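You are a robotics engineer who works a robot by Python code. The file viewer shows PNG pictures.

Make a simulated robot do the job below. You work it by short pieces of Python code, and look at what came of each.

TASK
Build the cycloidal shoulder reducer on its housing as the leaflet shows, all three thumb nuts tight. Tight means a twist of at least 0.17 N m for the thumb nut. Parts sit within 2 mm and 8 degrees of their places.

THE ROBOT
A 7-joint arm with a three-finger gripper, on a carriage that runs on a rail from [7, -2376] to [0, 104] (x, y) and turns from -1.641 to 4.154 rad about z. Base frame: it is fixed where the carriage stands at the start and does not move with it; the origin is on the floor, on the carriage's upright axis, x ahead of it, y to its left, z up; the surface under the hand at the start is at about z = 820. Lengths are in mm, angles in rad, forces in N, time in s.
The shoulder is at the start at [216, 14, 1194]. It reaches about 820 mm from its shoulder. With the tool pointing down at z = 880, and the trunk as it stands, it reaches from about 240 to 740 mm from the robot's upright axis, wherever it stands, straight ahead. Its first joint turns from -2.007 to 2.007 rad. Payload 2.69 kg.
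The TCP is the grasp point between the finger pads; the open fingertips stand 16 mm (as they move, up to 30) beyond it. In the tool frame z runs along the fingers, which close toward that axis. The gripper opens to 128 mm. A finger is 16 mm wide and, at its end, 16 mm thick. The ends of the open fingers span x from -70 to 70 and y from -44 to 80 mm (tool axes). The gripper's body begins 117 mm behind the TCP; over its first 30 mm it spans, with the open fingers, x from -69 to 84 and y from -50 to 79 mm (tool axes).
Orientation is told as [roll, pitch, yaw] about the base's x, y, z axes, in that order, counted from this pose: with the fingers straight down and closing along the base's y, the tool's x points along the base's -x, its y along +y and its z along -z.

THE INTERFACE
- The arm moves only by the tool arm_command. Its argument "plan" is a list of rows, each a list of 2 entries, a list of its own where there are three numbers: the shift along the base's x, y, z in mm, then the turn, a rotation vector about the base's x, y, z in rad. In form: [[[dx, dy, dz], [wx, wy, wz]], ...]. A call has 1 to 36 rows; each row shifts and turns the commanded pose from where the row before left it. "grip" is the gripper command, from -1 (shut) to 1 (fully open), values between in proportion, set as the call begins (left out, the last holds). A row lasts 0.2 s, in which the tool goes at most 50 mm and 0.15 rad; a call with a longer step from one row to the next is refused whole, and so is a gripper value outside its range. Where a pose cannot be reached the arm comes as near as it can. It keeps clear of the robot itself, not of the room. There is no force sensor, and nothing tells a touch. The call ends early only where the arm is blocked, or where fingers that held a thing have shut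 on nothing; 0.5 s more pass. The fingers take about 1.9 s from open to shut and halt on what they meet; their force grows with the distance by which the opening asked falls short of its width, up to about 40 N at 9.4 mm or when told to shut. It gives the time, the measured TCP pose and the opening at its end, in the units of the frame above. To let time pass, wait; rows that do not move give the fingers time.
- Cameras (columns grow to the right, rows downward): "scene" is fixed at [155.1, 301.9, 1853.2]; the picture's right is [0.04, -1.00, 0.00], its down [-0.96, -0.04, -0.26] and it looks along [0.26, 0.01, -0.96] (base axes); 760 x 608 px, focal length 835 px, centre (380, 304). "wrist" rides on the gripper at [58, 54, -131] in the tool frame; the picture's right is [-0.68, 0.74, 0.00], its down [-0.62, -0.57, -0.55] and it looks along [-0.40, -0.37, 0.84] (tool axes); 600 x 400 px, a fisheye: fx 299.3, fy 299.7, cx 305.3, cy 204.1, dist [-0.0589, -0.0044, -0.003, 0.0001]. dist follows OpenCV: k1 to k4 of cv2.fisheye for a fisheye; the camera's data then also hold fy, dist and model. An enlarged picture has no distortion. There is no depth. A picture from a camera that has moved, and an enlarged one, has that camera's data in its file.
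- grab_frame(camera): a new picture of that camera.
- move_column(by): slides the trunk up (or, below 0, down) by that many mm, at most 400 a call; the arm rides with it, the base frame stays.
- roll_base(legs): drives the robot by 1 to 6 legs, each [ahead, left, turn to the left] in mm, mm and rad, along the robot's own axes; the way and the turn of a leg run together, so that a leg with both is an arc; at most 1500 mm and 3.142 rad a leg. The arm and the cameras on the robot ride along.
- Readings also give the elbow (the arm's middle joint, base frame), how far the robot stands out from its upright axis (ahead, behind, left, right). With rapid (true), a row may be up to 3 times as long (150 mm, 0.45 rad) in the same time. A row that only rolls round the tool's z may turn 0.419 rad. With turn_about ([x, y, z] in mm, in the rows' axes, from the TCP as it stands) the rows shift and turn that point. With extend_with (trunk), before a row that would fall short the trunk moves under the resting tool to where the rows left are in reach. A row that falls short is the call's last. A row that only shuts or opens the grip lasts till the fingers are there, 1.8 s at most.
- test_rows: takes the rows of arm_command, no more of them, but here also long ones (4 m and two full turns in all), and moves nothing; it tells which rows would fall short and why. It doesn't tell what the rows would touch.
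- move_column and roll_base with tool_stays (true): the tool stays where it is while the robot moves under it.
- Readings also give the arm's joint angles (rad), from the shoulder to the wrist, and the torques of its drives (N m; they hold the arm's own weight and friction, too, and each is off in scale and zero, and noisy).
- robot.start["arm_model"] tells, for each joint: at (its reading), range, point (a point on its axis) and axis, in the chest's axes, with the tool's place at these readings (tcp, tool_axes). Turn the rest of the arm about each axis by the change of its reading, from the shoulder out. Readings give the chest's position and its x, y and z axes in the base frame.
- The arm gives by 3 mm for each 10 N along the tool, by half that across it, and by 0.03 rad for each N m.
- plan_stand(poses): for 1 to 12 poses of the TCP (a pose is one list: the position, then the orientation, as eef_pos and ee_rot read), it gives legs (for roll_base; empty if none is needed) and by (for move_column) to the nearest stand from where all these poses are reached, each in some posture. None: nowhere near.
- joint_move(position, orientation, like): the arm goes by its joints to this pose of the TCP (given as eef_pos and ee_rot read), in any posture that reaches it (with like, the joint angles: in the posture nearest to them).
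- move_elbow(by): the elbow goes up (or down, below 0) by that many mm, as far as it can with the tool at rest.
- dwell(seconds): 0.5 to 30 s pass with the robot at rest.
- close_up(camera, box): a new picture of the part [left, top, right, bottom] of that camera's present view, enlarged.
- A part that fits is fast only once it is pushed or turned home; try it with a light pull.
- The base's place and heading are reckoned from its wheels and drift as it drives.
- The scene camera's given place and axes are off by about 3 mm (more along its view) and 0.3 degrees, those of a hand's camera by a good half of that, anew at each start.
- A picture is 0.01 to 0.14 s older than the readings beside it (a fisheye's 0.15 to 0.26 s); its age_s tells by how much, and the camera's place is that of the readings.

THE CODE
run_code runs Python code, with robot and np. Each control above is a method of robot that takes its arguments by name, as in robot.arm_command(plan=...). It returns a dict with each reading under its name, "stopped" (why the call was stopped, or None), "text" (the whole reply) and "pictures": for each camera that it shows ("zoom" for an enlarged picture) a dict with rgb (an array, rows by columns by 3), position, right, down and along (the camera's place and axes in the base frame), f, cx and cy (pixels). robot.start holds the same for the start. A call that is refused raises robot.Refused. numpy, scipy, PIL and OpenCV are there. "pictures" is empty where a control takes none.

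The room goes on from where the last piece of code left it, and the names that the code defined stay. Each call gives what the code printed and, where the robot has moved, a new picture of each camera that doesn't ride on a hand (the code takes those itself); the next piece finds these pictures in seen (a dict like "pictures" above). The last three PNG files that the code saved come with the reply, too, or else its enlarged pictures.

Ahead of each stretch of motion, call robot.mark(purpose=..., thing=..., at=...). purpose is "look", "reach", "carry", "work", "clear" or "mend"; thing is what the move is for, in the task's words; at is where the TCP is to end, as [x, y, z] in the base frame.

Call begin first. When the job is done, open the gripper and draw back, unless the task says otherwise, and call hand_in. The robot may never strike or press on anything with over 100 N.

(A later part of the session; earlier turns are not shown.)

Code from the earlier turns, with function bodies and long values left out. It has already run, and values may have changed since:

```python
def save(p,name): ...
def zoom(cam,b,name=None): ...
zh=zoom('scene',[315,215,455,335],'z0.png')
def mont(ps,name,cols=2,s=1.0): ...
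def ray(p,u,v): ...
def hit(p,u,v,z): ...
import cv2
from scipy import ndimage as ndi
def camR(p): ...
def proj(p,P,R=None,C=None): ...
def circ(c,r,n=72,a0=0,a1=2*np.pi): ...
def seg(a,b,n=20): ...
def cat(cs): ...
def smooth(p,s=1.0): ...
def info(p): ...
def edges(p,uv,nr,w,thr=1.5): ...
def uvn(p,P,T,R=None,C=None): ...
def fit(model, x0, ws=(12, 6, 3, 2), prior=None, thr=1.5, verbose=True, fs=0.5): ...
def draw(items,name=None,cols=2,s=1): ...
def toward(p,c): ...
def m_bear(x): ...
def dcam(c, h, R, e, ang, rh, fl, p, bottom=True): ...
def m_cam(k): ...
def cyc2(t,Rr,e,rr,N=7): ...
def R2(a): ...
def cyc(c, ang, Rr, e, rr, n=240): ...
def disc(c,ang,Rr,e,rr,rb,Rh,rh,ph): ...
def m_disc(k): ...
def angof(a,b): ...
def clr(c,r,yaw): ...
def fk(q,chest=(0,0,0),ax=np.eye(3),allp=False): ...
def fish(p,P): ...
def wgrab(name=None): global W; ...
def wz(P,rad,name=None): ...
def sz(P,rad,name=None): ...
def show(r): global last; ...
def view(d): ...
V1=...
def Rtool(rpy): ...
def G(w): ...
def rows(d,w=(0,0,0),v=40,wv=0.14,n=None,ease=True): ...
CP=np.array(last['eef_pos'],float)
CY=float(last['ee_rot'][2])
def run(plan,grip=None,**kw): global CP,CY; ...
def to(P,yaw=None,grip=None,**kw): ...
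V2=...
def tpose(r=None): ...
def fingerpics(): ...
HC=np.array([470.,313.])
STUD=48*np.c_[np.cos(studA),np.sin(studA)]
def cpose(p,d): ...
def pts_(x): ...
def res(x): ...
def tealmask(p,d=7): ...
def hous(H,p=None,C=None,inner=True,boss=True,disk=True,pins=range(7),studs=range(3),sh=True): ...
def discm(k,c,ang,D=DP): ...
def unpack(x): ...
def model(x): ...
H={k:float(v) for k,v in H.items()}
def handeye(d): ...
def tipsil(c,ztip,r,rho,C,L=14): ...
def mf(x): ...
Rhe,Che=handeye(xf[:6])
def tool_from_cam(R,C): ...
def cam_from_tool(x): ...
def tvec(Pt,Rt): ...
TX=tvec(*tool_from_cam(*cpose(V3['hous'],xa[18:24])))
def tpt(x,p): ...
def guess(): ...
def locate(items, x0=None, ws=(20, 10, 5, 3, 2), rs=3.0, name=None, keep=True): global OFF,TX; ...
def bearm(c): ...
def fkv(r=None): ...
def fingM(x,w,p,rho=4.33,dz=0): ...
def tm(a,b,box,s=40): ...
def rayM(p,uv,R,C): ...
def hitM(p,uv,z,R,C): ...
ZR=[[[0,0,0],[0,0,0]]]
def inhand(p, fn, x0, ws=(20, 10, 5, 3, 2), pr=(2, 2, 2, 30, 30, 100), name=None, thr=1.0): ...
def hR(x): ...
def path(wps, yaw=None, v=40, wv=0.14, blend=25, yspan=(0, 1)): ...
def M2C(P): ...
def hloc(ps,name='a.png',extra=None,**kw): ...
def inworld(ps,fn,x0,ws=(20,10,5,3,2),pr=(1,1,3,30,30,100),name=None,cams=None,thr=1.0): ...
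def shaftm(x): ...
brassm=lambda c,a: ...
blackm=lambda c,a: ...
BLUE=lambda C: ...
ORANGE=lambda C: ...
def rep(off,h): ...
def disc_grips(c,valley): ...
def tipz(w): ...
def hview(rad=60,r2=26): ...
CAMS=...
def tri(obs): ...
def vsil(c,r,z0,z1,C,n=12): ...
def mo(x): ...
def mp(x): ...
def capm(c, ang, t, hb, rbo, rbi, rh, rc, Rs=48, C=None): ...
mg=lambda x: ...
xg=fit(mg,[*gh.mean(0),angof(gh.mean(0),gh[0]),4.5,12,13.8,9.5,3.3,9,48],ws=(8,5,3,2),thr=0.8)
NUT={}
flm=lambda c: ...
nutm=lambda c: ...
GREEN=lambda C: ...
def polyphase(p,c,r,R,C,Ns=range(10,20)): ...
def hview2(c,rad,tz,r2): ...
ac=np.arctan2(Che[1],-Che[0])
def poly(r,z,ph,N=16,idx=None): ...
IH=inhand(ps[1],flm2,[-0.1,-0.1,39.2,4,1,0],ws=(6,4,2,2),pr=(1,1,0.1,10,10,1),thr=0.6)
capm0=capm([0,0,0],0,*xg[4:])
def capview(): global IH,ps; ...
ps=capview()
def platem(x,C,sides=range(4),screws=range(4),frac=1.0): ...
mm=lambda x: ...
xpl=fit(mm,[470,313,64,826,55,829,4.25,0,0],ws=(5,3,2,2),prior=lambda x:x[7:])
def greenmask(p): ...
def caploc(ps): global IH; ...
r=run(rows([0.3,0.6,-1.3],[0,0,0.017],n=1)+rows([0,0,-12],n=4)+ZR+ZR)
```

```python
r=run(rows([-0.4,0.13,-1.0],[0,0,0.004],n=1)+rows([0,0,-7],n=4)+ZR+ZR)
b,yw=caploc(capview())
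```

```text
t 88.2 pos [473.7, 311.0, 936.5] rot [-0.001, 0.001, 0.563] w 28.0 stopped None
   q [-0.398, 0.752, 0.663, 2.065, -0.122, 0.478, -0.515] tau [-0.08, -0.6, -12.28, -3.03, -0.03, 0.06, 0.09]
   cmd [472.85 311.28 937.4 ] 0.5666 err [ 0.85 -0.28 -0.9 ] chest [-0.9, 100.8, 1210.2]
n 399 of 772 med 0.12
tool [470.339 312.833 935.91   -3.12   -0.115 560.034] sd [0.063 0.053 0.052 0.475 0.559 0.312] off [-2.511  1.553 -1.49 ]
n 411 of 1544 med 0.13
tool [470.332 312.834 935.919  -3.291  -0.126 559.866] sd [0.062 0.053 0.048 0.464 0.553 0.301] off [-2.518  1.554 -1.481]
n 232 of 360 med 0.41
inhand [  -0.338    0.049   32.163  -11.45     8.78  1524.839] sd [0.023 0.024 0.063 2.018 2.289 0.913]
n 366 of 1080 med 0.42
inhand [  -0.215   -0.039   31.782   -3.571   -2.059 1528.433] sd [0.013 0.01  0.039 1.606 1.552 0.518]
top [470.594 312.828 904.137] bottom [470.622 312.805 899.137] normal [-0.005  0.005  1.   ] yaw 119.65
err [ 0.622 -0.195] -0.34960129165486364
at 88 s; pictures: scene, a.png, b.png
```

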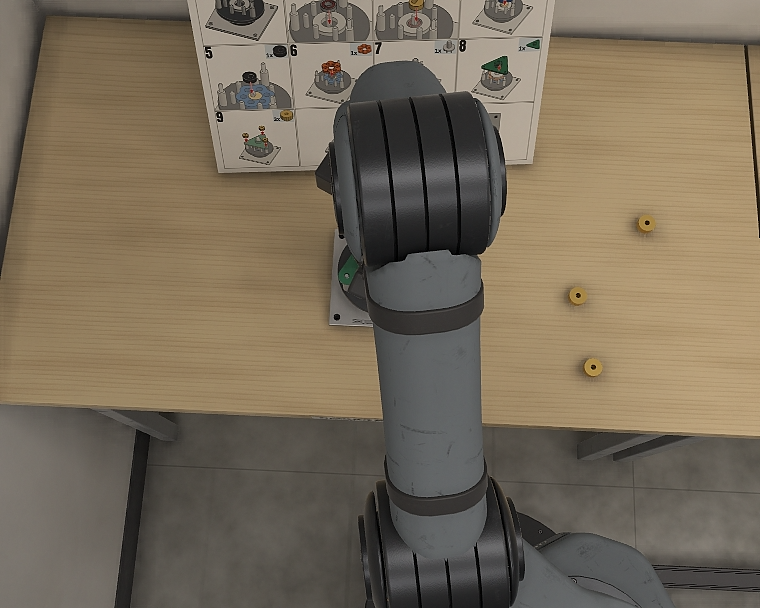

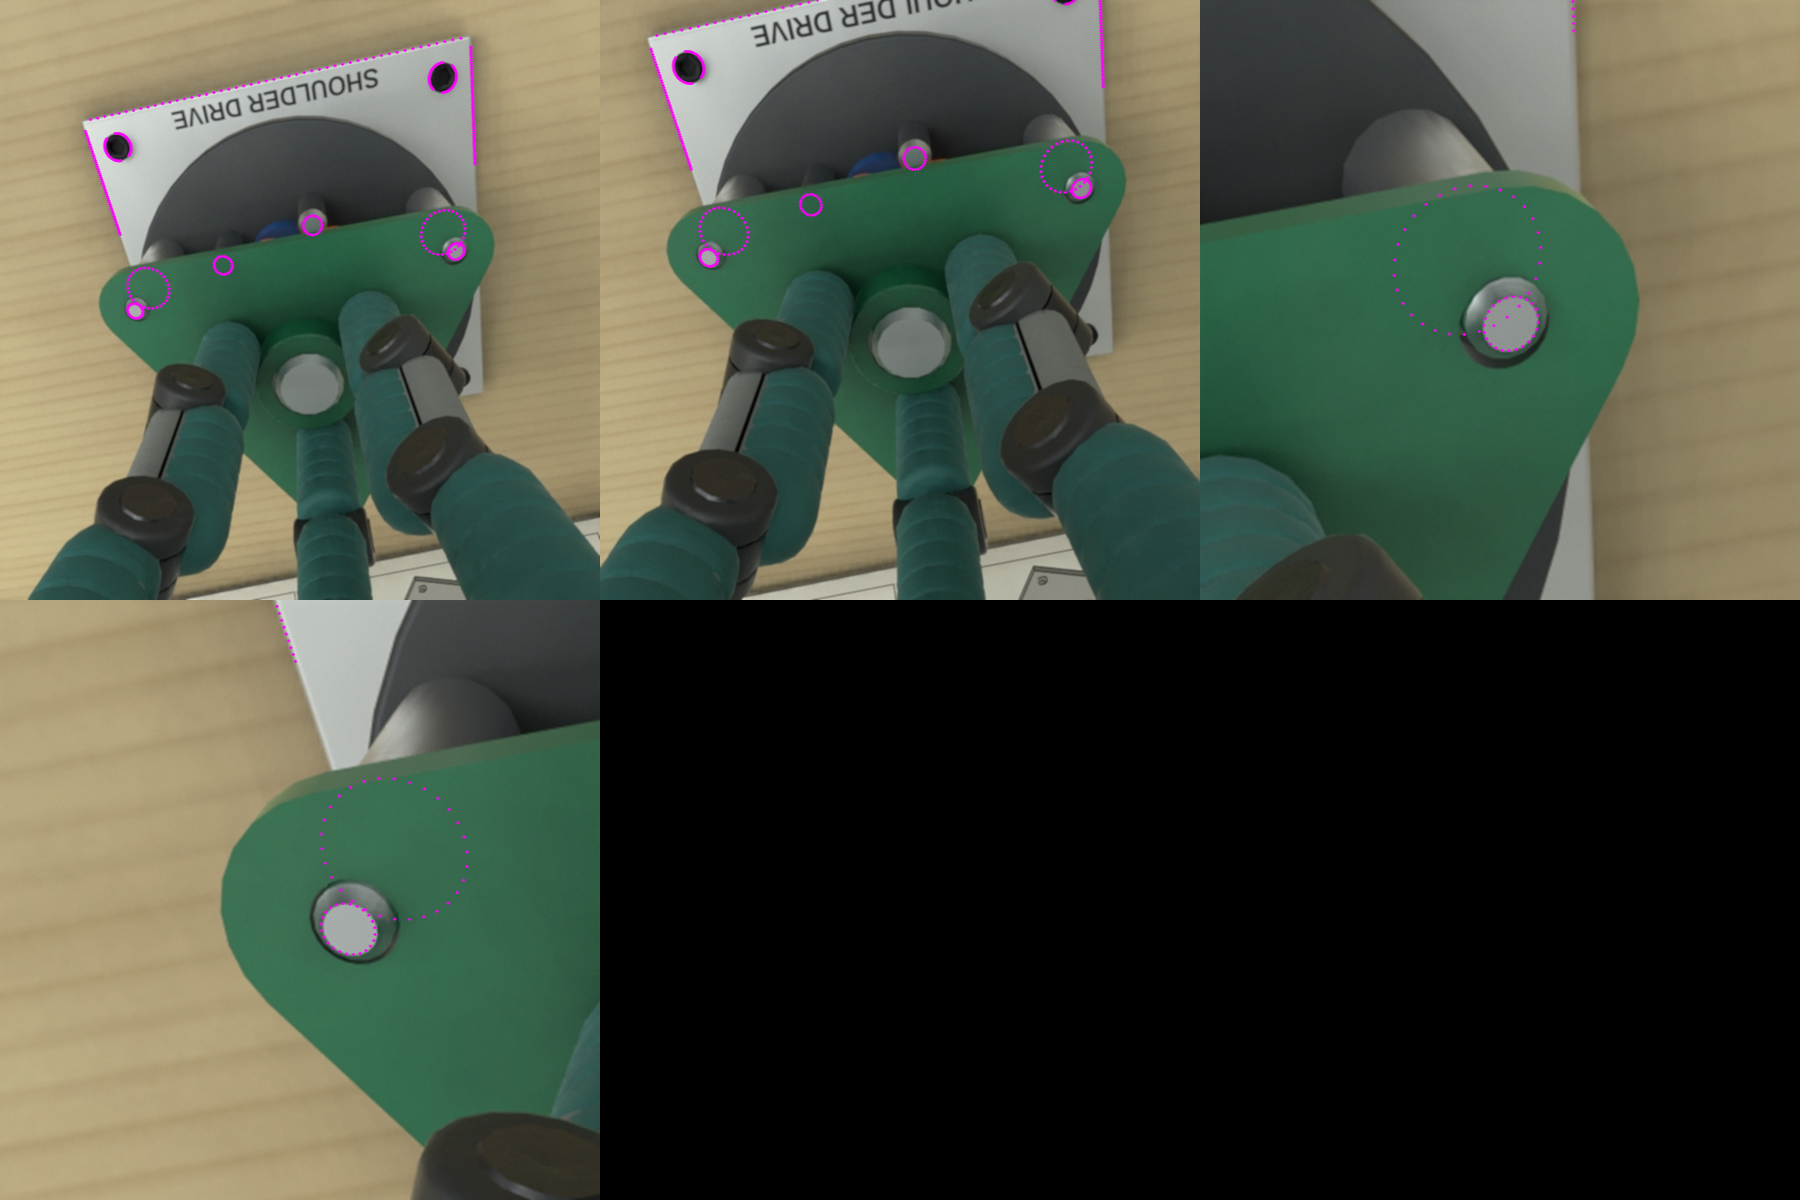

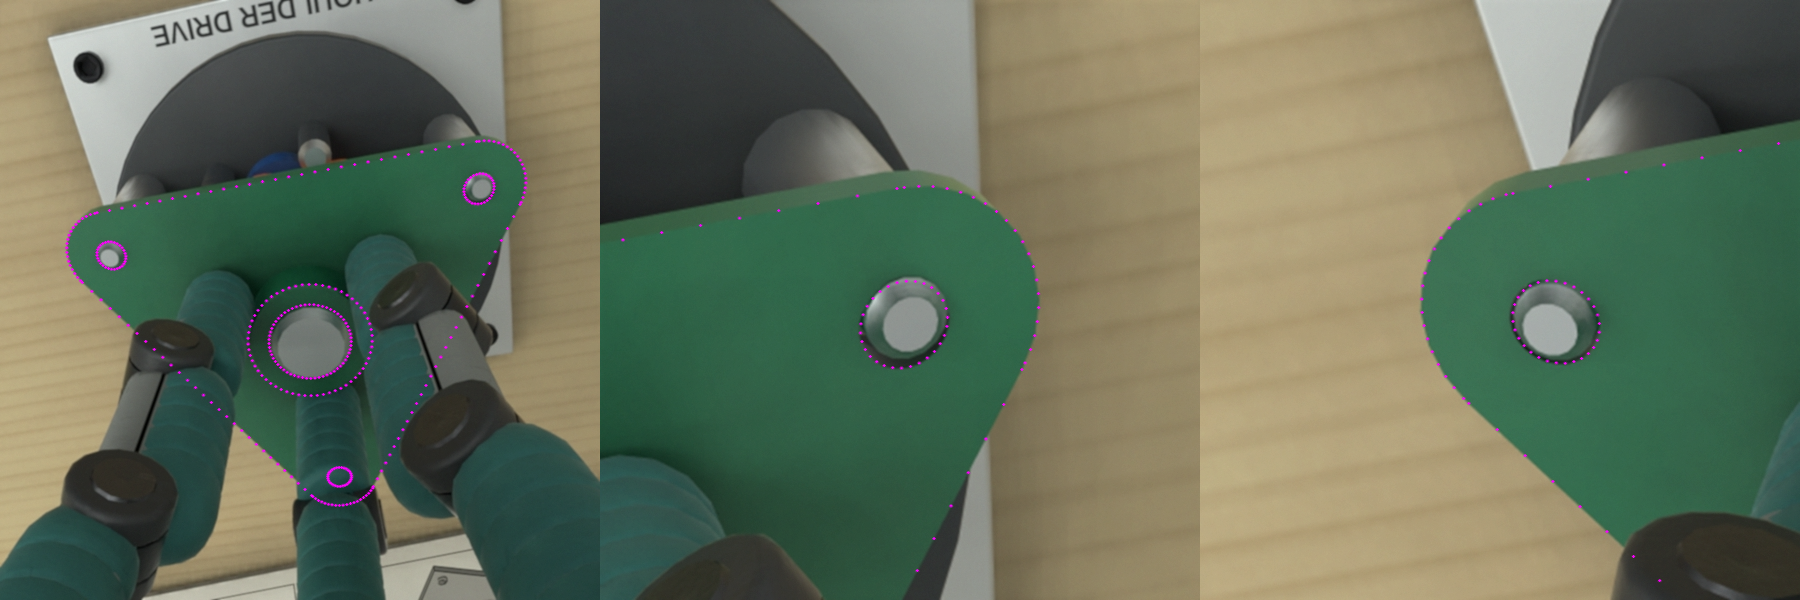

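```python
r=run(rows([-0.5,0.15,-2.5],[0,0,0.004],n=1)+rows([0,0,-6],n=2)+rows([0,0,-2.3],n=2))
r=run(ZR+ZR,G(35))
ps=capview(); f=lambda C:cat([platem(xpl,C,[0,1,2],[0,1],0.3),hous(H,None,C,inner=False,boss=False,disk=False,pins=[5],studs=[1,2],sh=False)])
x=locate([(p,f) for p in ps[:2]],ws=(10,6,3,2),keep=False); x=locate([(p,f) for p in ps],x0=x,ws=(4,3,2))
xcap=inworld(ps[1:],capm0,[470,313,894,0,0,2094],ws=(8,4,2),name='b.png')
```

```text
t 89.4 pos [473.1, 310.8, 926.9] rot [0.0, 0.0, 0.571] w 28.0 stopped None
   q [-0.401, 0.754, 0.693, 2.066, -0.113, 0.442, -0.515] tau [0.62, -0.91, -11.76, -3.17, 0.0, 0.07, 0.04]
   cmd [472.35 311.43 926.6 ] 0.5706 err [ 0.75 -0.63  0.3 ] chest [-0.8, 100.8, 1210.2]
t 90.2 pos [473.1, 310.8, 926.9] rot [0.0, 0.0, 0.573] w 35.0 stopped None
   q [-0.401, 0.754, 0.693, 2.066, -0.113, 0.44, -0.515] tau [0.2, -0.52, -12.16, -2.83, -0.06, 0.08, 0.1]
   cmd [472.35 311.43 926.6 ] 0.5706 err [ 0.75 -0.63  0.3 ] chest [-0.9, 100.8, 1210.2]
n 474 of 604 med 0.15
tool [469.258 312.783 925.879  -3.373  -2.263 569.279] sd [0.03  0.029 0.043 0.312 0.335 0.293] off [-3.092  1.353 -0.721]
n 521 of 1208 med 0.15
tool [469.316 312.822 925.935  -3.378  -1.657 569.043] sd [0.016 0.013 0.031 0.211 0.225 0.214] off [-3.034  1.392 -0.665]
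n 373 of 1080 med 0.45
inworld [ 469.502  312.847  894.268    4.404   -0.149 2097.852] sd [0.011 0.012 0.036 1.401 1.228 0.476]
at 90 s; pictures: scene, b.png
```

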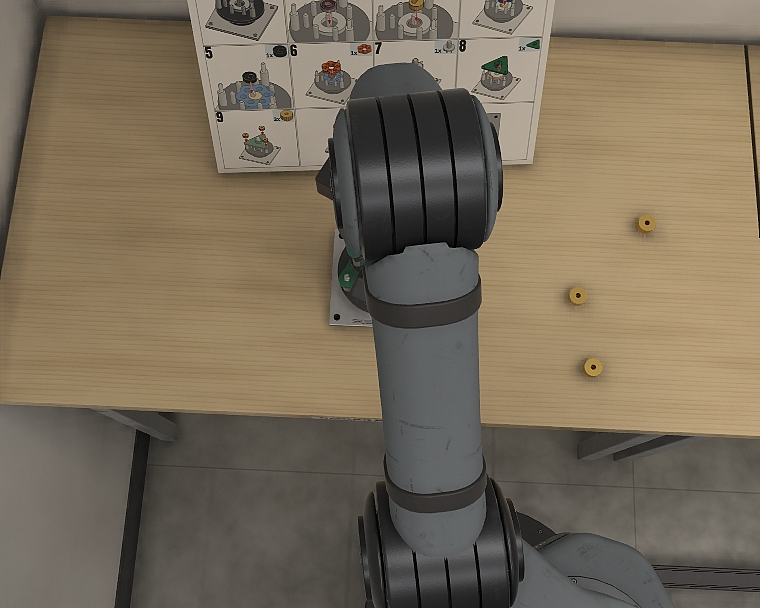

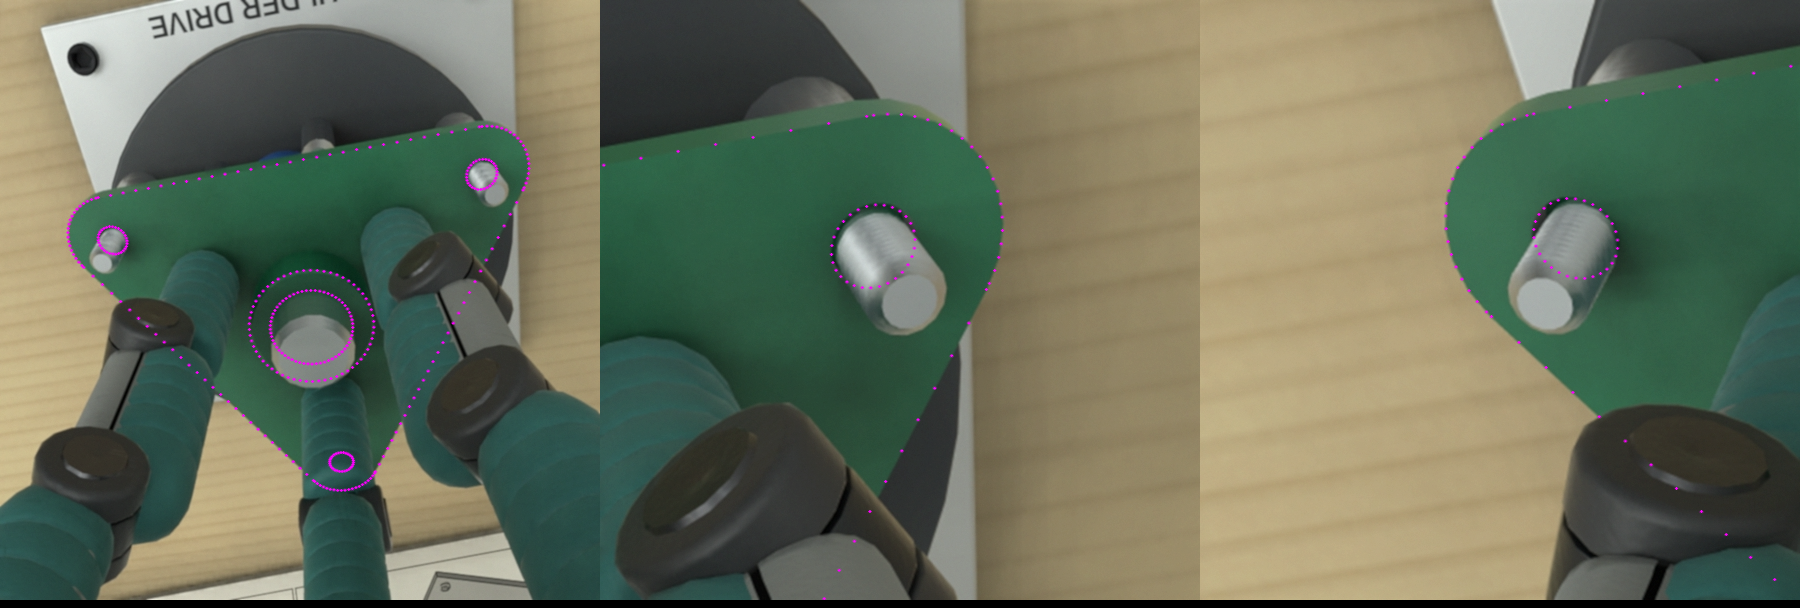

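```python
robot.mark(purpose='clear',thing='green cap',at=[472,311,960])
r=run(rows([0,0,9],n=1)+rows([0,0,24],n=2))
OFF=np.array([-3.3,1.6,-0.8]); NC=NUT['n2'][:2].copy()
robot.mark(purpose='reach',thing='thumb nut',at=[459,61,853])
pl=path([M2C([468,290,972]),M2C([458,105,945]),M2C([*NC,905]),M2C([*NC,870])],yaw=1.3,blend=35)+ZR+ZR
t=robot.test_rows(plan=pl+rows([0,0,-18],n=1))['text']; print(t); assert 'every row' in t
r=run(pl,G(32))
V12=view({k:(M2C(NUT[k][:3]-[0,0,4]),24) for k in NUT})
x=locate([(V12[k],lambda C,k=k:nutm(NUT[k][:3])) for k in NUT],name='a.png'); print(tpt(x,[0,0,27]),NC)
sh6=sz([474,312,890],65,'b.png'); xcap=inworld(sh6,capm0,[470,313,894,0,0,2094],ws=(6,4,2),pr=(1,1,0.05,1,1,50))
```

```text
t 91.2 pos [470.6, 311.3, 959.0] rot [-0.002, -0.002, 0.573] w 35.0 stopped None
   q [-0.387, 0.735, 0.59, 2.075, -0.141, 0.55, -0.539] tau [0.64, -0.94, -11.12, -3.57, -0.14, 0.17, 0.07]
   cmd [472.35 311.43 959.6 ] 0.5706 err [-1.75 -0.13 -0.6 ] chest [-1.1, 100.7, 1210.2]
every row is in reach
t 93.8 pos [459.9, 61.9, 869.9] rot [0.003, -0.001, 1.299] w 31.7 stopped None
   q [0.155, 0.819, 0.831, 2.225, -0.026, 0.103, -1.777] tau [-0.17, -0.15, -11.92, -1.24, -0.15, -0.01, 0.17]
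   cmd [459.117  61.359 870.8  ] 1.3 err [ 0.783  0.541 -0.9  ] chest [-1.0, 101.1, 1210.2]
n 336 of 336 med 0.19
tool [ 454.956   62.025  869.004    1.555   -4.497 1297.124] sd [0.014 0.014 0.015 0.203 0.442 0.054] off [-4.16   0.666 -1.796]
[454.949  62.153 842.005] [455.817  62.959]
n 332 of 360 med 0.24
inworld [ 469.634  312.898  894.004   -0.103   -0.488 2096.394] sd [0.014 0.011 0.025 0.461 0.434 0.373]
at 94 s; pictures: scene, a.png, b.png
```

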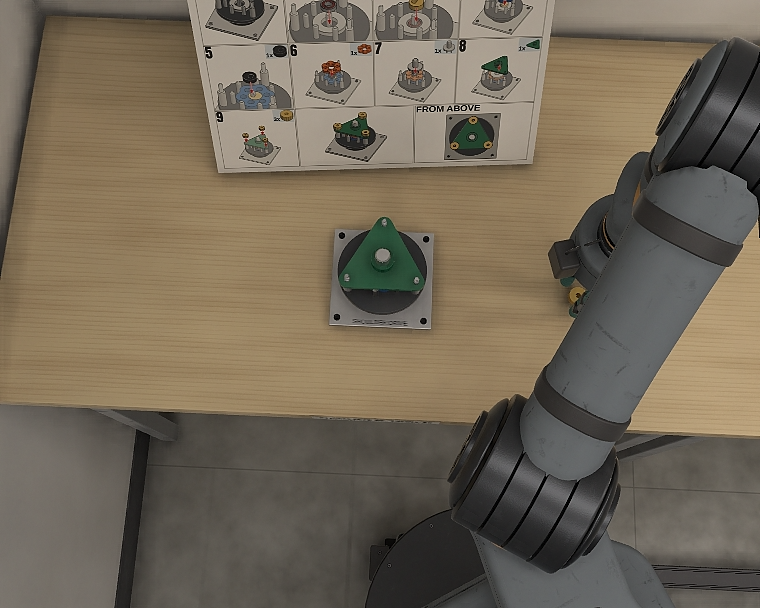

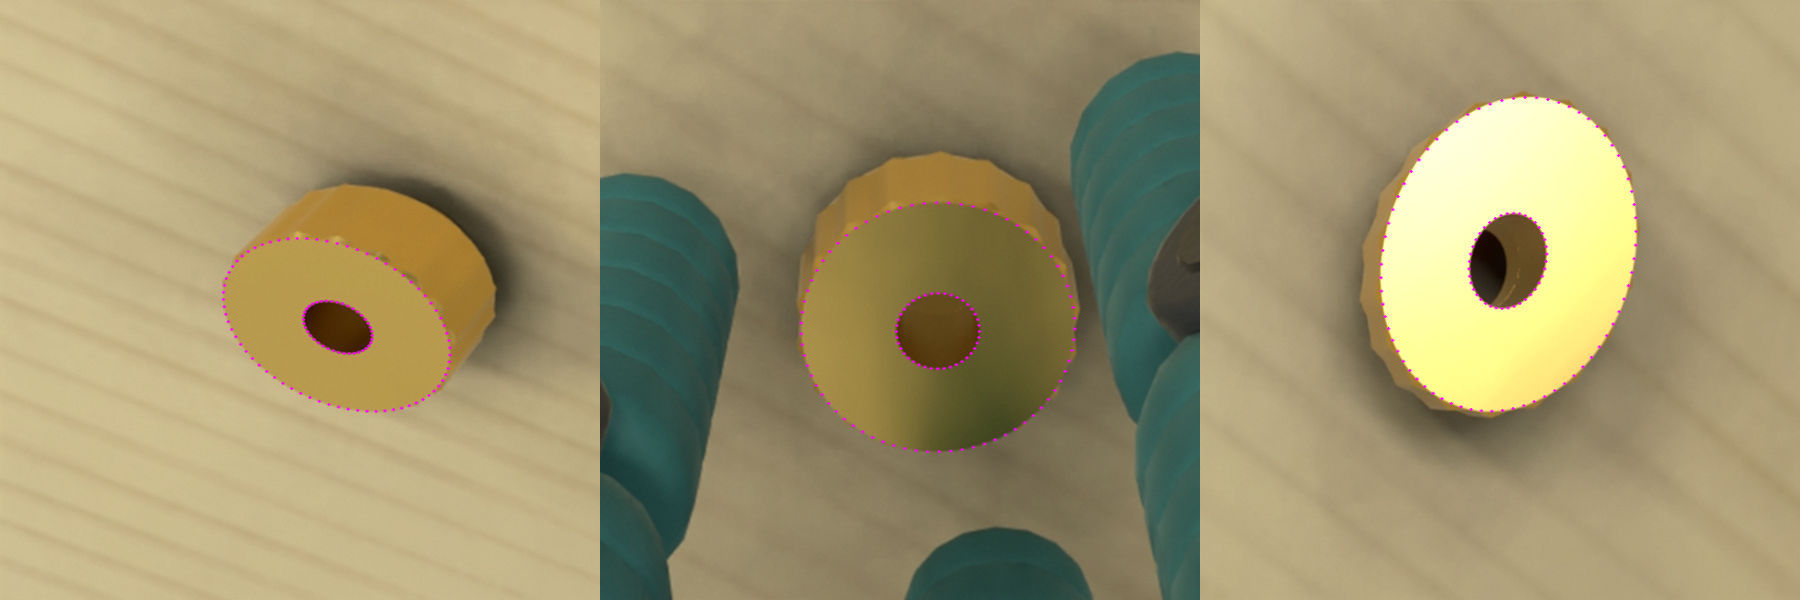

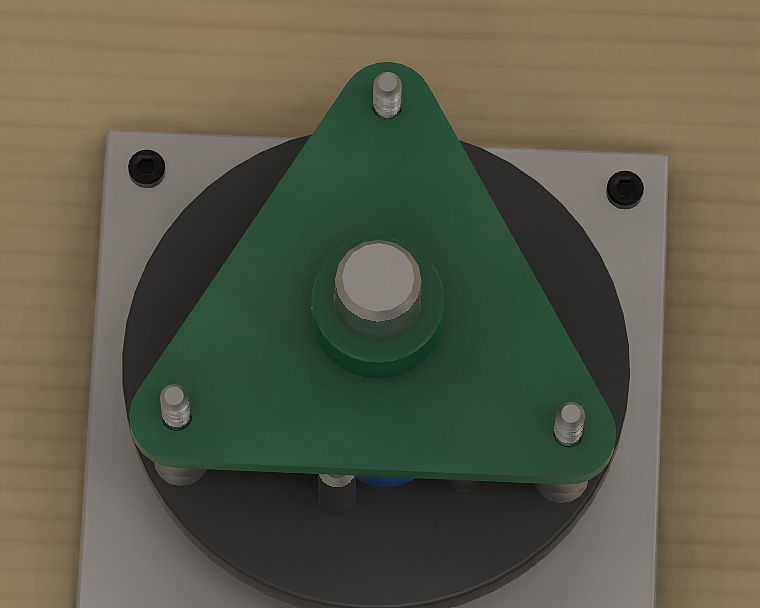

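```python
def picknut(k):
    d=np.r_[NUT[k][:2],825.5]-tpt(TX,[0,0,27.0])
    r=run(rows([d[0],d[1],-7],n=1)+rows([0,0,d[2]+7],n=2))
    r=run(ZR,G(16.5)); assert 20<r['grip_width']<25
picknut('n2')
SI=1; S=HC+STUD[SI]; OFF=np.array([-3.0,1.5,-0.9])
robot.mark(purpose='carry',thing='thumb nut',at=[449,353,934])
pl=path([CP+[0,5,90],M2C([447,260,968]),M2C([*S,968]),M2C([*S,942])],yaw=2.85,yspan=(0.06,0.95),v=36)+ZR+ZR
t=robot.test_rows(plan=pl+rows([0,0,-14],n=1))['text']; print(t); assert 'every row' in t
r=run(pl)
CAPW=capm(xcap[:3],xcap[5]*1e-3,*xg[4:])
def yellowmask(p):
    tealmask(p); P,T=cat([circ([0,0,17.5],12.5),circ([0,0,28],12.5)]); m=np.zeros(p['rgb'].shape[:2],np.uint8)
    cv2.fillConvexPoly(m,cv2.convexHull(proj(p,P,Rhe,Che).astype(np.int32)),1)
    q=dict(p); q['_mask']=p['_mask']|(m>0); return q
FREE=[0,1,2]
def nutloc(z0=17.5,name='a.png'):
    global IH,ps
    wgrab(); P,R=tpose(); ps=[wz(M2C([470,313,885]),72),wz(P+R@[0,0,24],24)]
    def f(C):
        c=capm(xcap[:3],xcap[5]*1e-3,*xg[4:],C=C); keep=np.min(np.linalg.norm(c[0][:,None,:2]-np.vstack([HC+STUD,HC])[None],axis=2),1)>9.6
        return cat([(c[0][keep],c[1][keep]),platem(xpl,C)]+[circ(np.r_[HC+STUD[i],H['zs']],H['rs'],24) for i in FREE if i!=SI])
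    its=[(yellowmask(p),f) for p in ps]
    x=locate(its[:1],ws=(10,6,3,2),keep=False); x=locate(its,x0=x,ws=(3,2))
    IH=inhand(ps[1],nutm([0,0,0]),[0,0,z0,4,1,0],ws=(16,8,4,2),pr=(0.3,0.3,2,8,8,1))
    R,C=cam_from_tool(TX); Pn,Tn=nutm([0,0,0])
    draw([(ps[0],*f(C),R,C),(ps[1],*f(C),R,C),(ps[1],Pn@hR(IH).T+IH[:3],Tn,Rhe,Che)],name)
    b,_=rep(0,15); print('err',b[:2]-S); return b
b=nutloc()
```

```text
t 94.8 pos [461.1, 62.3, 853.1] rot [0.005, -0.001, 1.299] w 31.7 stopped None
   q [0.127, 0.848, 0.883, 2.194, -0.021, 0.079, -1.772] tau [-0.42, -0.35, -11.97, -0.94, -0.04, 0.1, 0.11]
   cmd [459.984  62.165 854.295] 1.3 err [ 1.116  0.135 -1.195] chest [0.5, 101.6, 1208.8]
t 95.5 pos [461.1, 62.5, 853.1] rot [-0.005, -0.002, 1.299] w 22.1 stopped None
   q [0.126, 0.855, 0.883, 2.203, 0.028, 0.061, -1.815] tau [0.15, -0.48, -11.55, -1.23, -0.08, 0.12, 0.13]
   cmd [459.984  62.165 854.295] 1.3 err [ 1.116  0.335 -1.195] chest [0.3, 101.8, 1208.7]
every row is in reach
t 99.0 pos [449.3, 353.2, 942.0] rot [0.001, 0.003, 2.852] w 22.1 stopped None
   q [-0.159, 0.255, 0.585, 2.203, -0.112, 0.41, -2.524] tau [0.43, -0.63, -11.12, -2.64, -0.08, 0.15, 0.11]
   cmd [449.    353.069 942.9  ] 2.85 err [ 0.3    0.131 -0.9  ] chest [0.4, 101.8, 1208.8]
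n 475 of 631 med 0.27
tool [ 446.251  354.957  941.812    1.798   -0.689 2850.314] sd [0.03  0.023 0.051 0.258 0.29  0.246] off [-2.749  1.888 -1.088]
n 484 of 1262 med 0.27
tool [ 446.273  354.971  941.836    1.876   -0.772 2850.167] sd [0.027 0.022 0.045 0.256 0.275 0.231] off [-2.727  1.902 -1.064]
n 70 of 112 med 0.1
inhand [-0.185 -0.157 18.125  8.444  6.69  -0.   ] sd [0.063 0.057 0.164 2.787 3.083 0.5  ]
top [446.118 355.146 923.71 ] bottom [446.159 354.972 908.711] normal [-0.003  0.012  1.   ] yaw 163.3
err [0.159 0.403]
at 99 s; pictures: scene, a.png
```

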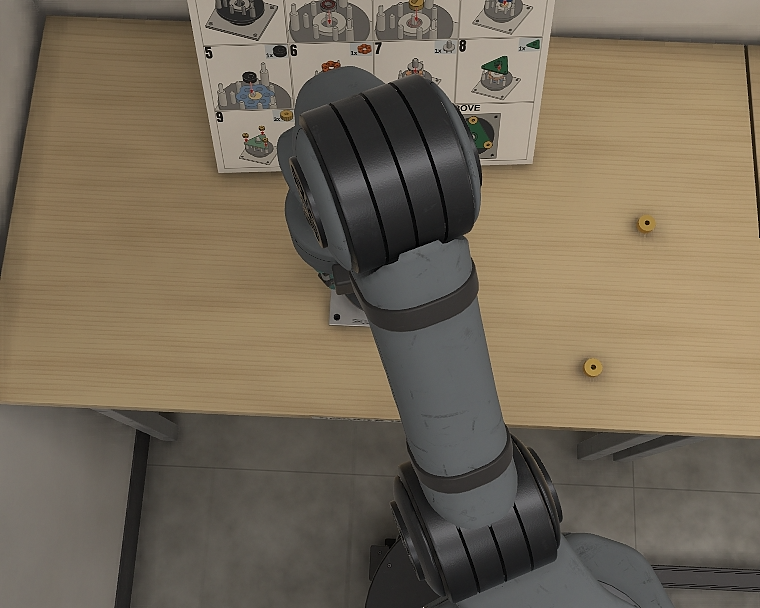

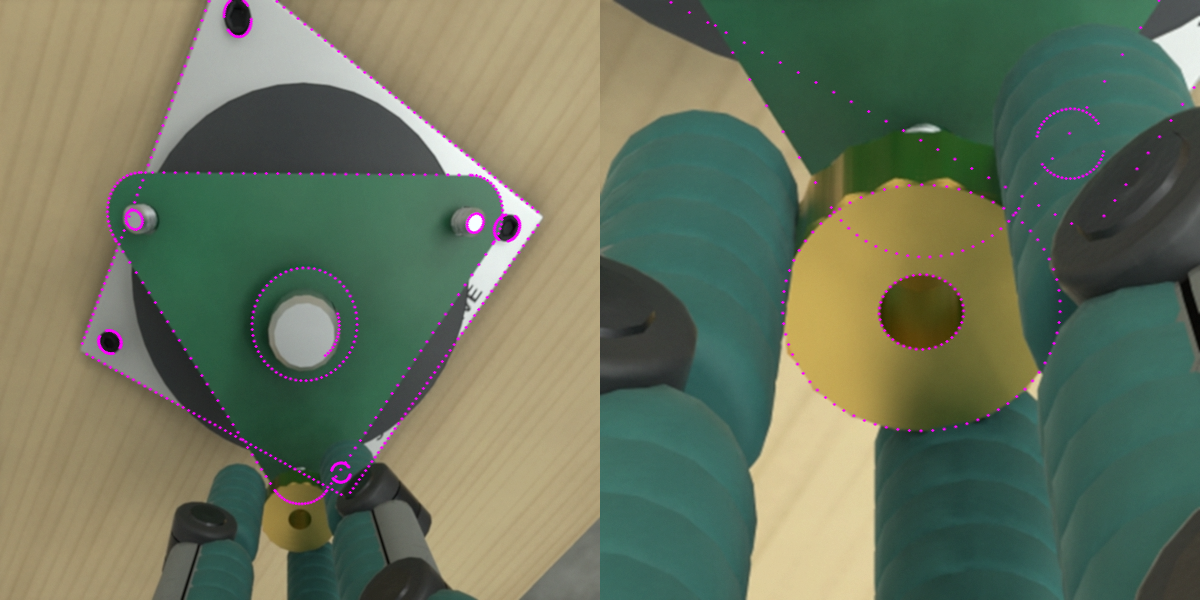

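```python
r=run(rows([-0.15,-0.42,-2],[0,0,0.36],n=3)+rows([0,0,-4.2],n=2)+ZR+ZR)
b=nutloc(18.1)
```

```text
t 100.5 pos [449.9, 352.3, 935.7] rot [-0.002, 0.001, -3.072] w 22.1 stopped None
   q [-0.094, 0.164, 0.6, 2.218, -0.089, 0.372, -2.857] tau [0.03, -0.74, -10.88, -2.7, -0.1, 0.05, 0.12]
   cmd [448.85  352.649 936.7  ] 3.21 err [ 1.05  -0.349 -1.   ] chest [0.3, 101.8, 1208.8]
n 497 of 631 med 0.3
tool [ 446.561  354.535  935.615   -2.702   -0.868 3209.637] sd [0.03  0.023 0.051 0.259 0.306 0.267] off [-2.289  1.886 -1.085]
n 513 of 1262 med 0.32
tool [ 446.602  354.565  935.633   -2.612   -1.016 3209.345] sd [0.026 0.02  0.044 0.234 0.301 0.244] off [-2.248  1.916 -1.067]
n 71 of 112 med 0.16
inhand [-0.206 -0.133 18.032  7.105  5.968 -0.   ] sd [0.064 0.057 0.165 2.779 3.051 0.5  ]
top [446.366 354.73  917.602] bottom [446.444 354.668 902.602] normal [-0.005  0.004  1.   ] yaw -176.12
err [0.444 0.098]
at 101 s; pictures: scene, a.png
```

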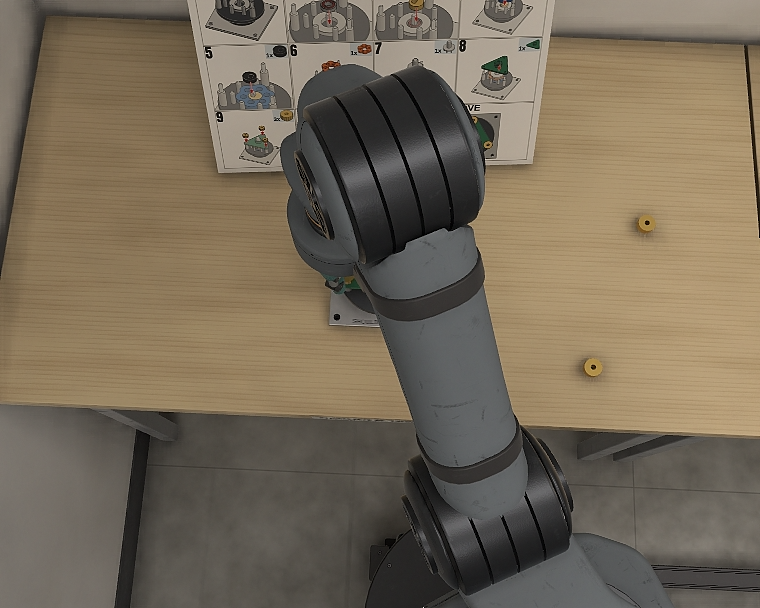

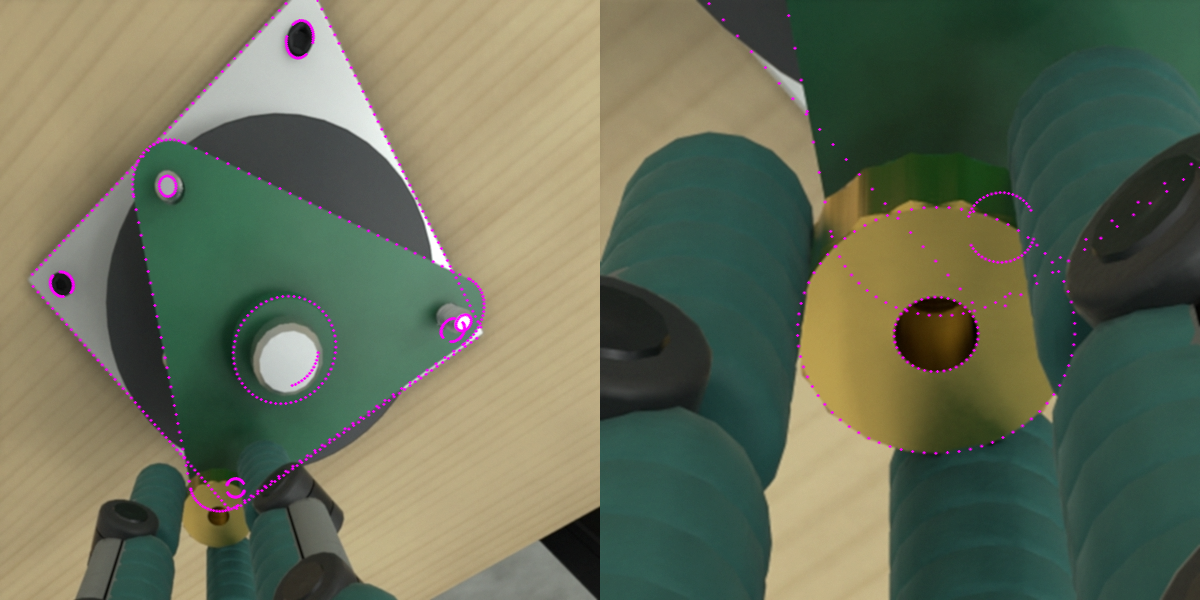

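```python
for i in range(3):
    z0=b[2]
    r=run(rows([-0.3 if i==0 else 0,0,-2.8],n=2)+ZR+ZR); b=nutloc(18.1)
    if z0-b[2]<2.0 or r['joint torques'][2]>-9.8: break
```

```text
t 101.4 pos [448.7, 352.6, 933.6] rot [-0.002, -0.001, -3.072] w 22.1 stopped None
   q [-0.094, 0.164, 0.609, 2.218, -0.087, 0.363, -2.855] tau [0.14, -0.76, -11.12, -2.8, -0.1, 0.08, 0.12]
   cmd [448.55  352.649 933.9  ] 3.21 err [ 0.15  -0.049 -0.3  ] chest [0.3, 101.8, 1208.7]
n 503 of 631 med 0.31
tool [ 446.257  354.253  932.865   -2.345   -2.63  3208.441] sd [0.03  0.023 0.053 0.261 0.318 0.265] off [-2.293  1.603 -1.035]
n 517 of 1262 med 0.31
tool [ 446.28   354.267  932.824   -2.182   -2.751 3208.387] sd [0.026 0.02  0.04  0.229 0.29  0.234] off [-2.27   1.617 -1.076]
n 71 of 112 med 0.16
inhand [-0.227 -0.219 18.286  7.762  5.426 -0.   ] sd [0.063 0.057 0.163 2.767 3.057 0.5  ]
top [445.987 354.506 914.539] bottom [446.032 354.425 899.539] normal [-0.003  0.005  1.   ] yaw -176.17
err [ 0.032 -0.144]
t 102.3 pos [448.5, 352.3, 931.1] rot [-0.002, -0.001, -3.072] w 22.1 stopped None
   q [-0.094, 0.162, 0.618, 2.217, -0.084, 0.354, -2.855] tau [0.45, -0.61, -10.89, -2.52, -0.12, 0.12, 0.09]
   cmd [448.55  352.649 931.1  ] 3.21 err [-0.05  -0.349  0.   ] chest [0.2, 101.8, 1208.8]
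n 507 of 631 med 0.31
tool [ 446.315  354.422  930.293   -2.727   -2.666 3208.716] sd [0.029 0.022 0.049 0.263 0.299 0.274] off [-2.235  1.773 -0.807]
n 522 of 1262 med 0.3
tool [ 446.319  354.432  930.303   -2.609   -2.738 3208.742] sd [0.024 0.019 0.04  0.233 0.287 0.245] off [-2.231  1.783 -0.797]
n 72 of 112 med 0.15
inhand [-0.089 -0.123 18.395  3.721  2.807 -0.   ] sd [0.063 0.057 0.164 2.751 3.065 0.5  ]
top [446.169 354.594 911.908] bottom [446.171 354.577 896.908] normal [-0.     0.001  1.   ] yaw -176.15
err [0.171 0.008]
t 103.2 pos [448.5, 352.3, 931.1] rot [-0.002, 0.001, -3.072] w 22.1 stopped None
   q [-0.094, 0.162, 0.62, 2.217, -0.082, 0.353, -2.855] tau [0.13, -0.61, -8.69, -1.61, -0.04, -0.08, 0.14]
   cmd [448.55  352.649 928.3  ] 3.21 err [-0.05  -0.349  2.8  ] chest [-2.1, 101.4, 1208.8]
n 504 of 631 med 0.31
tool [ 446.283  354.411  930.314   -3.169   -1.472 3209.156] sd [0.029 0.022 0.049 0.262 0.301 0.271] off [-2.267  1.762  2.014]
n 523 of 1262 med 0.31
tool [ 446.274  354.413  930.282   -2.98    -1.484 3209.287] sd [0.025 0.019 0.041 0.233 0.287 0.242] off [-2.276  1.764  1.982]
n 72 of 112 med 0.15
inhand [-0.078 -0.154 18.401  3.694  2.714 -0.   ] sd [0.063 0.057 0.165 2.744 3.063 0.5  ]
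top [446.154 354.614 911.881] bottom [446.173 354.605 896.881] normal [-0.001  0.001  1.   ] yaw -176.12
err [0.173 0.036]
at 103 s; pictures: scene, a.png
```

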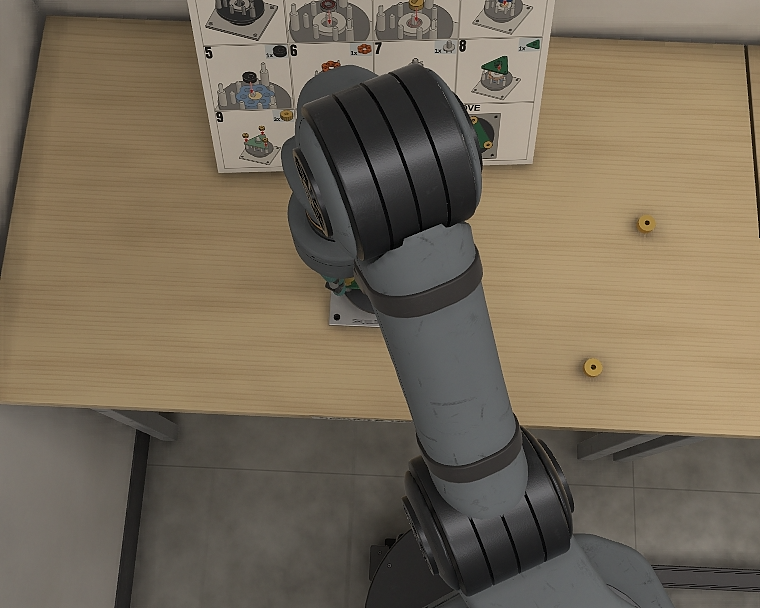

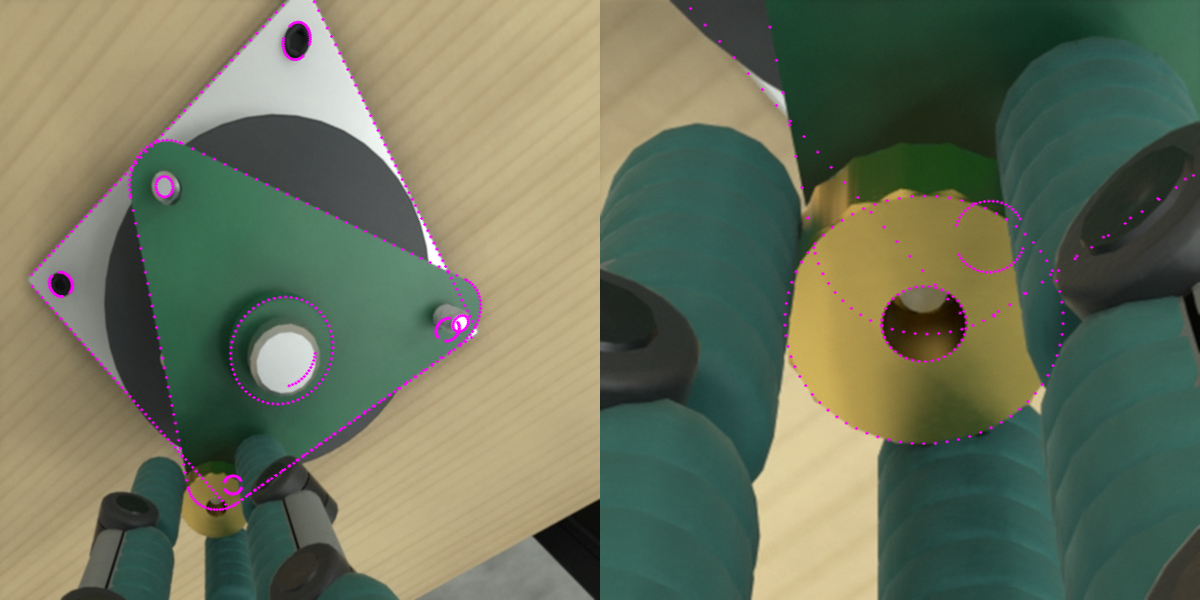

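```python
def roll(a,wv=0.41):
    k=int(np.ceil(abs(a)/wv)); f=np.r_[0.5,np.ones(k-1),0.5]; f/=f.sum()
    return [[[0.,0.,0.],[0.,0.,float(a*q)]] for q in f]
robot.mark(purpose='work',thing='thumb nut',at=[float(v) for v in CP])
pl=roll(-5.7)+ZR+ZR
t=robot.test_rows(plan=pl)['text']; print(t); assert 'every row' in t
pn0=ps[1]
r=run(pl); b=nutloc(18.4); mont([pn0,ps[1]],'b.png')
```

```text
every row is in reach
t 106.7 pos [449.3, 353.3, 931.2] rot [-0.003, 0.003, -2.484] w 22.1 stopped None
   q [-0.841, 1.18, 0.764, 1.854, -0.147, 0.606, 2.503] tau [0.3, -0.56, -11.75, -3.48, -0.13, -0.03, 0.17]
   cmd [448.55  352.649 928.3  ] -2.49 err [0.75  0.651 2.9  ] chest [-0.6, 102.5, 1210.9]
n 463 of 661 med 0.36
tool [  446.274   354.405   929.045    -4.73      0.664 -2482.495] sd [0.033 0.029 0.058 0.315 0.364 0.315] off [-2.276  1.755  0.745]
n 482 of 1322 med 0.36
tool [  446.283   354.432   928.989    -4.389     0.447 -2482.526] sd [0.027 0.021 0.052 0.299 0.329 0.275] off [-2.267  1.783  0.689]
n 72 of 112 med 0.14
inhand [-0.105 -0.175 18.282  6.668  0.998  0.   ] sd [0.061 0.056 0.159 2.752 2.992 0.5  ]
top [446.05  354.574 910.708] bottom [446.088 354.56  895.708] normal [-0.003  0.001  1.   ] yaw -142.24
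err [ 0.088 -0.009]
at 107 s; pictures: scene, a.png, b.png
```

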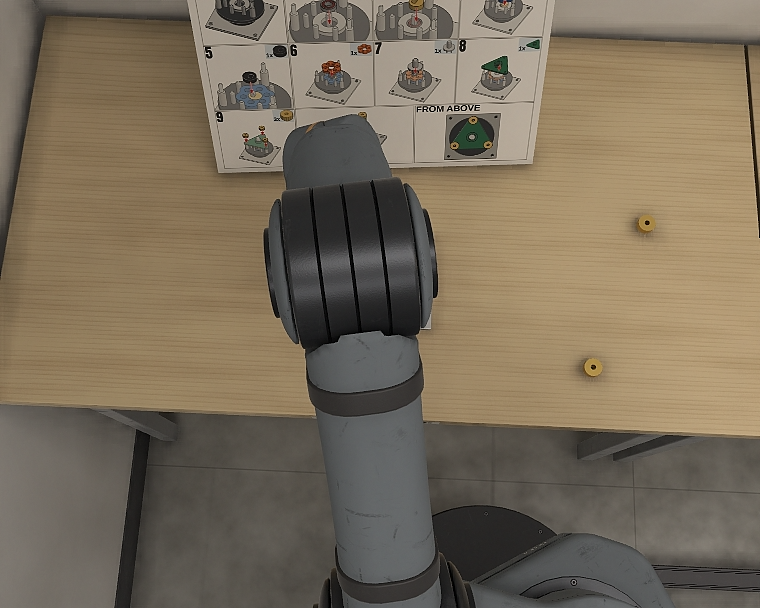

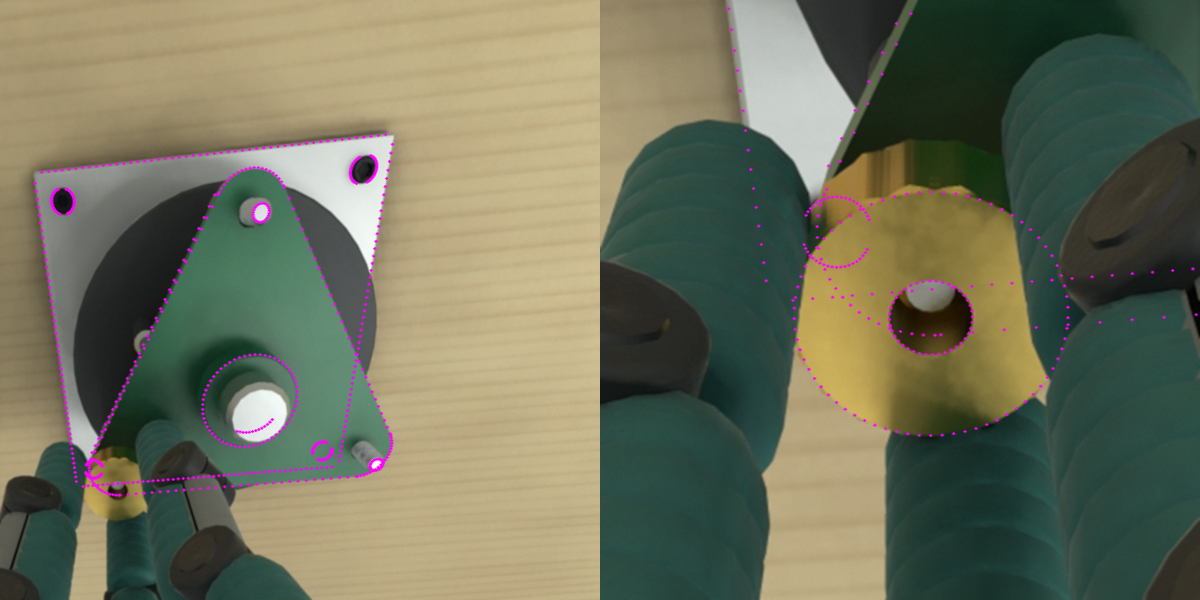

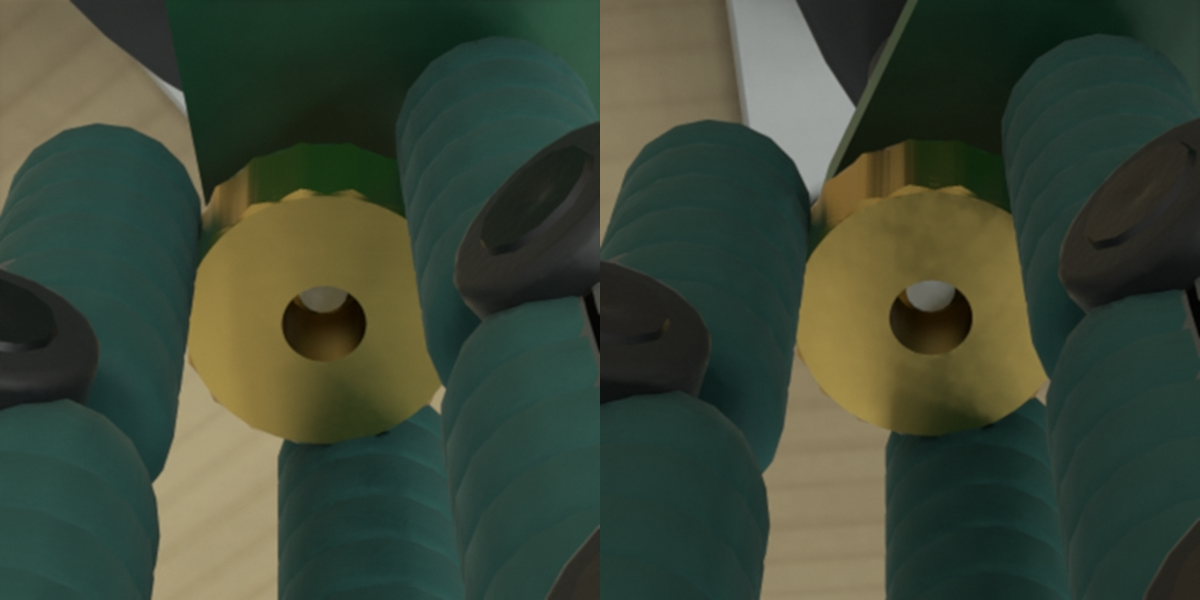

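```python
def studdepth(p,ih,d0):
    tealmask(p); ax=hR(ih)[:,2]
    def m(x):
        P,T=circ([0,0,-x[0]],1.99,30,ac+np.pi-1.0,ac+np.pi+1.0); P=P+x[1]*np.array([-np.sin(ac),np.cos(ac),0]); return [(p,P@hR(ih).T+ih[:3],T@hR(ih).T,Rhe,Che)]
    x=fit(m,[d0,0],ws=(6,3,2),verbose=False); print('stud depth',x); return x[0]
studdepth(pn0,np.array([-0.078,-0.154,18.401,3.694,2.714,0]),5.4); studdepth(ps[1],IH,4.4)
def rewind(a):
    run(ZR,G(28)); r=run(roll(a)); assert not r['stopped']
    r=run(ZR,G(16.5)); assert 20<r['grip_width']<25
rewind(5.7)
r=run(roll(-5.7)+ZR+ZR); b=nutloc(17); studdepth(ps[1],IH,3.4)
```

```text
stud depth [ 5.839 -0.012]
stud depth [4.926 0.004]
t 107.4 pos [448.8, 353.3, 927.8] rot [-0.003, 0.003, -2.491] w 28.3 stopped None
   q [-0.843, 1.183, 0.77, 1.854, -0.145, 0.6, 2.513] tau [-0.5, -0.22, -13.56, -3.37, -0.02, -0.03, 0.14]
   cmd [448.55  352.649 928.3  ] -2.49 err [ 0.25   0.651 -0.5  ] chest [-0.3, 102.6, 1210.8]
t 110.9 pos [448.8, 353.2, 927.9] rot [0.001, 0.005, -3.074] w 28.3 stopped None
   q [-0.143, 0.232, 0.635, 2.213, -0.098, 0.335, -2.85] tau [-0.32, -0.27, -10.9, -2.29, -0.03, 0.06, 0.14]
   cmd [448.55  352.649 928.3  ] 3.21 err [ 0.25   0.551 -0.4  ] chest [0.1, 102.1, 1211.1]
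t 111.6 pos [448.6, 353.5, 927.8] rot [0.001, 0.005, -3.074] w 22.2 stopped None
   q [-0.143, 0.232, 0.635, 2.213, -0.096, 0.335, -2.852] tau [-0.15, -0.51, -11.11, -2.59, -0.1, -0.03, 0.17]
   cmd [448.55  352.649 928.3  ] 3.21 err [ 0.05   0.851 -0.5  ] chest [0.0, 102.4, 1211.1]
t 115.7 pos [449.4, 353.5, 926.6] rot [0.0, -0.001, -2.489] w 22.2 stopped None
   q [-0.873, 1.215, 0.787, 1.827, -0.155, 0.614, 2.508] tau [-0.2, -0.55, -16.14, -4.38, 0.02, -0.13, 0.05]
   cmd [448.55  352.649 928.3  ] -2.49 err [ 0.85   0.851 -1.7  ] chest [0.6, 101.6, 1213.2]
n 458 of 661 med 0.33
tool [  446.243   354.488   926.067    -2.519    -3.421 -2491.494] sd [0.033 0.029 0.057 0.313 0.36  0.306] off [-2.307  1.839 -2.233]
n 477 of 1322 med 0.34
tool [  446.275   354.53    926.056    -2.33     -3.99  -2491.516] sd [0.03  0.025 0.053 0.302 0.347 0.28 ] off [-2.275  1.881 -2.244]
n 73 of 112 med 0.15
inhand [-0.113 -0.072 15.96   4.845  1.583 -0.   ] sd [0.059 0.054 0.152 2.736 2.96  0.5  ]
top [446.068 354.51  910.097] bottom [446.062 354.458 895.098] normal [0.    0.003 1.   ] yaw -142.75
err [ 0.062 -0.111]
stud depth [4.045 0.008]
at 116 s; pictures: scene, a.png
```

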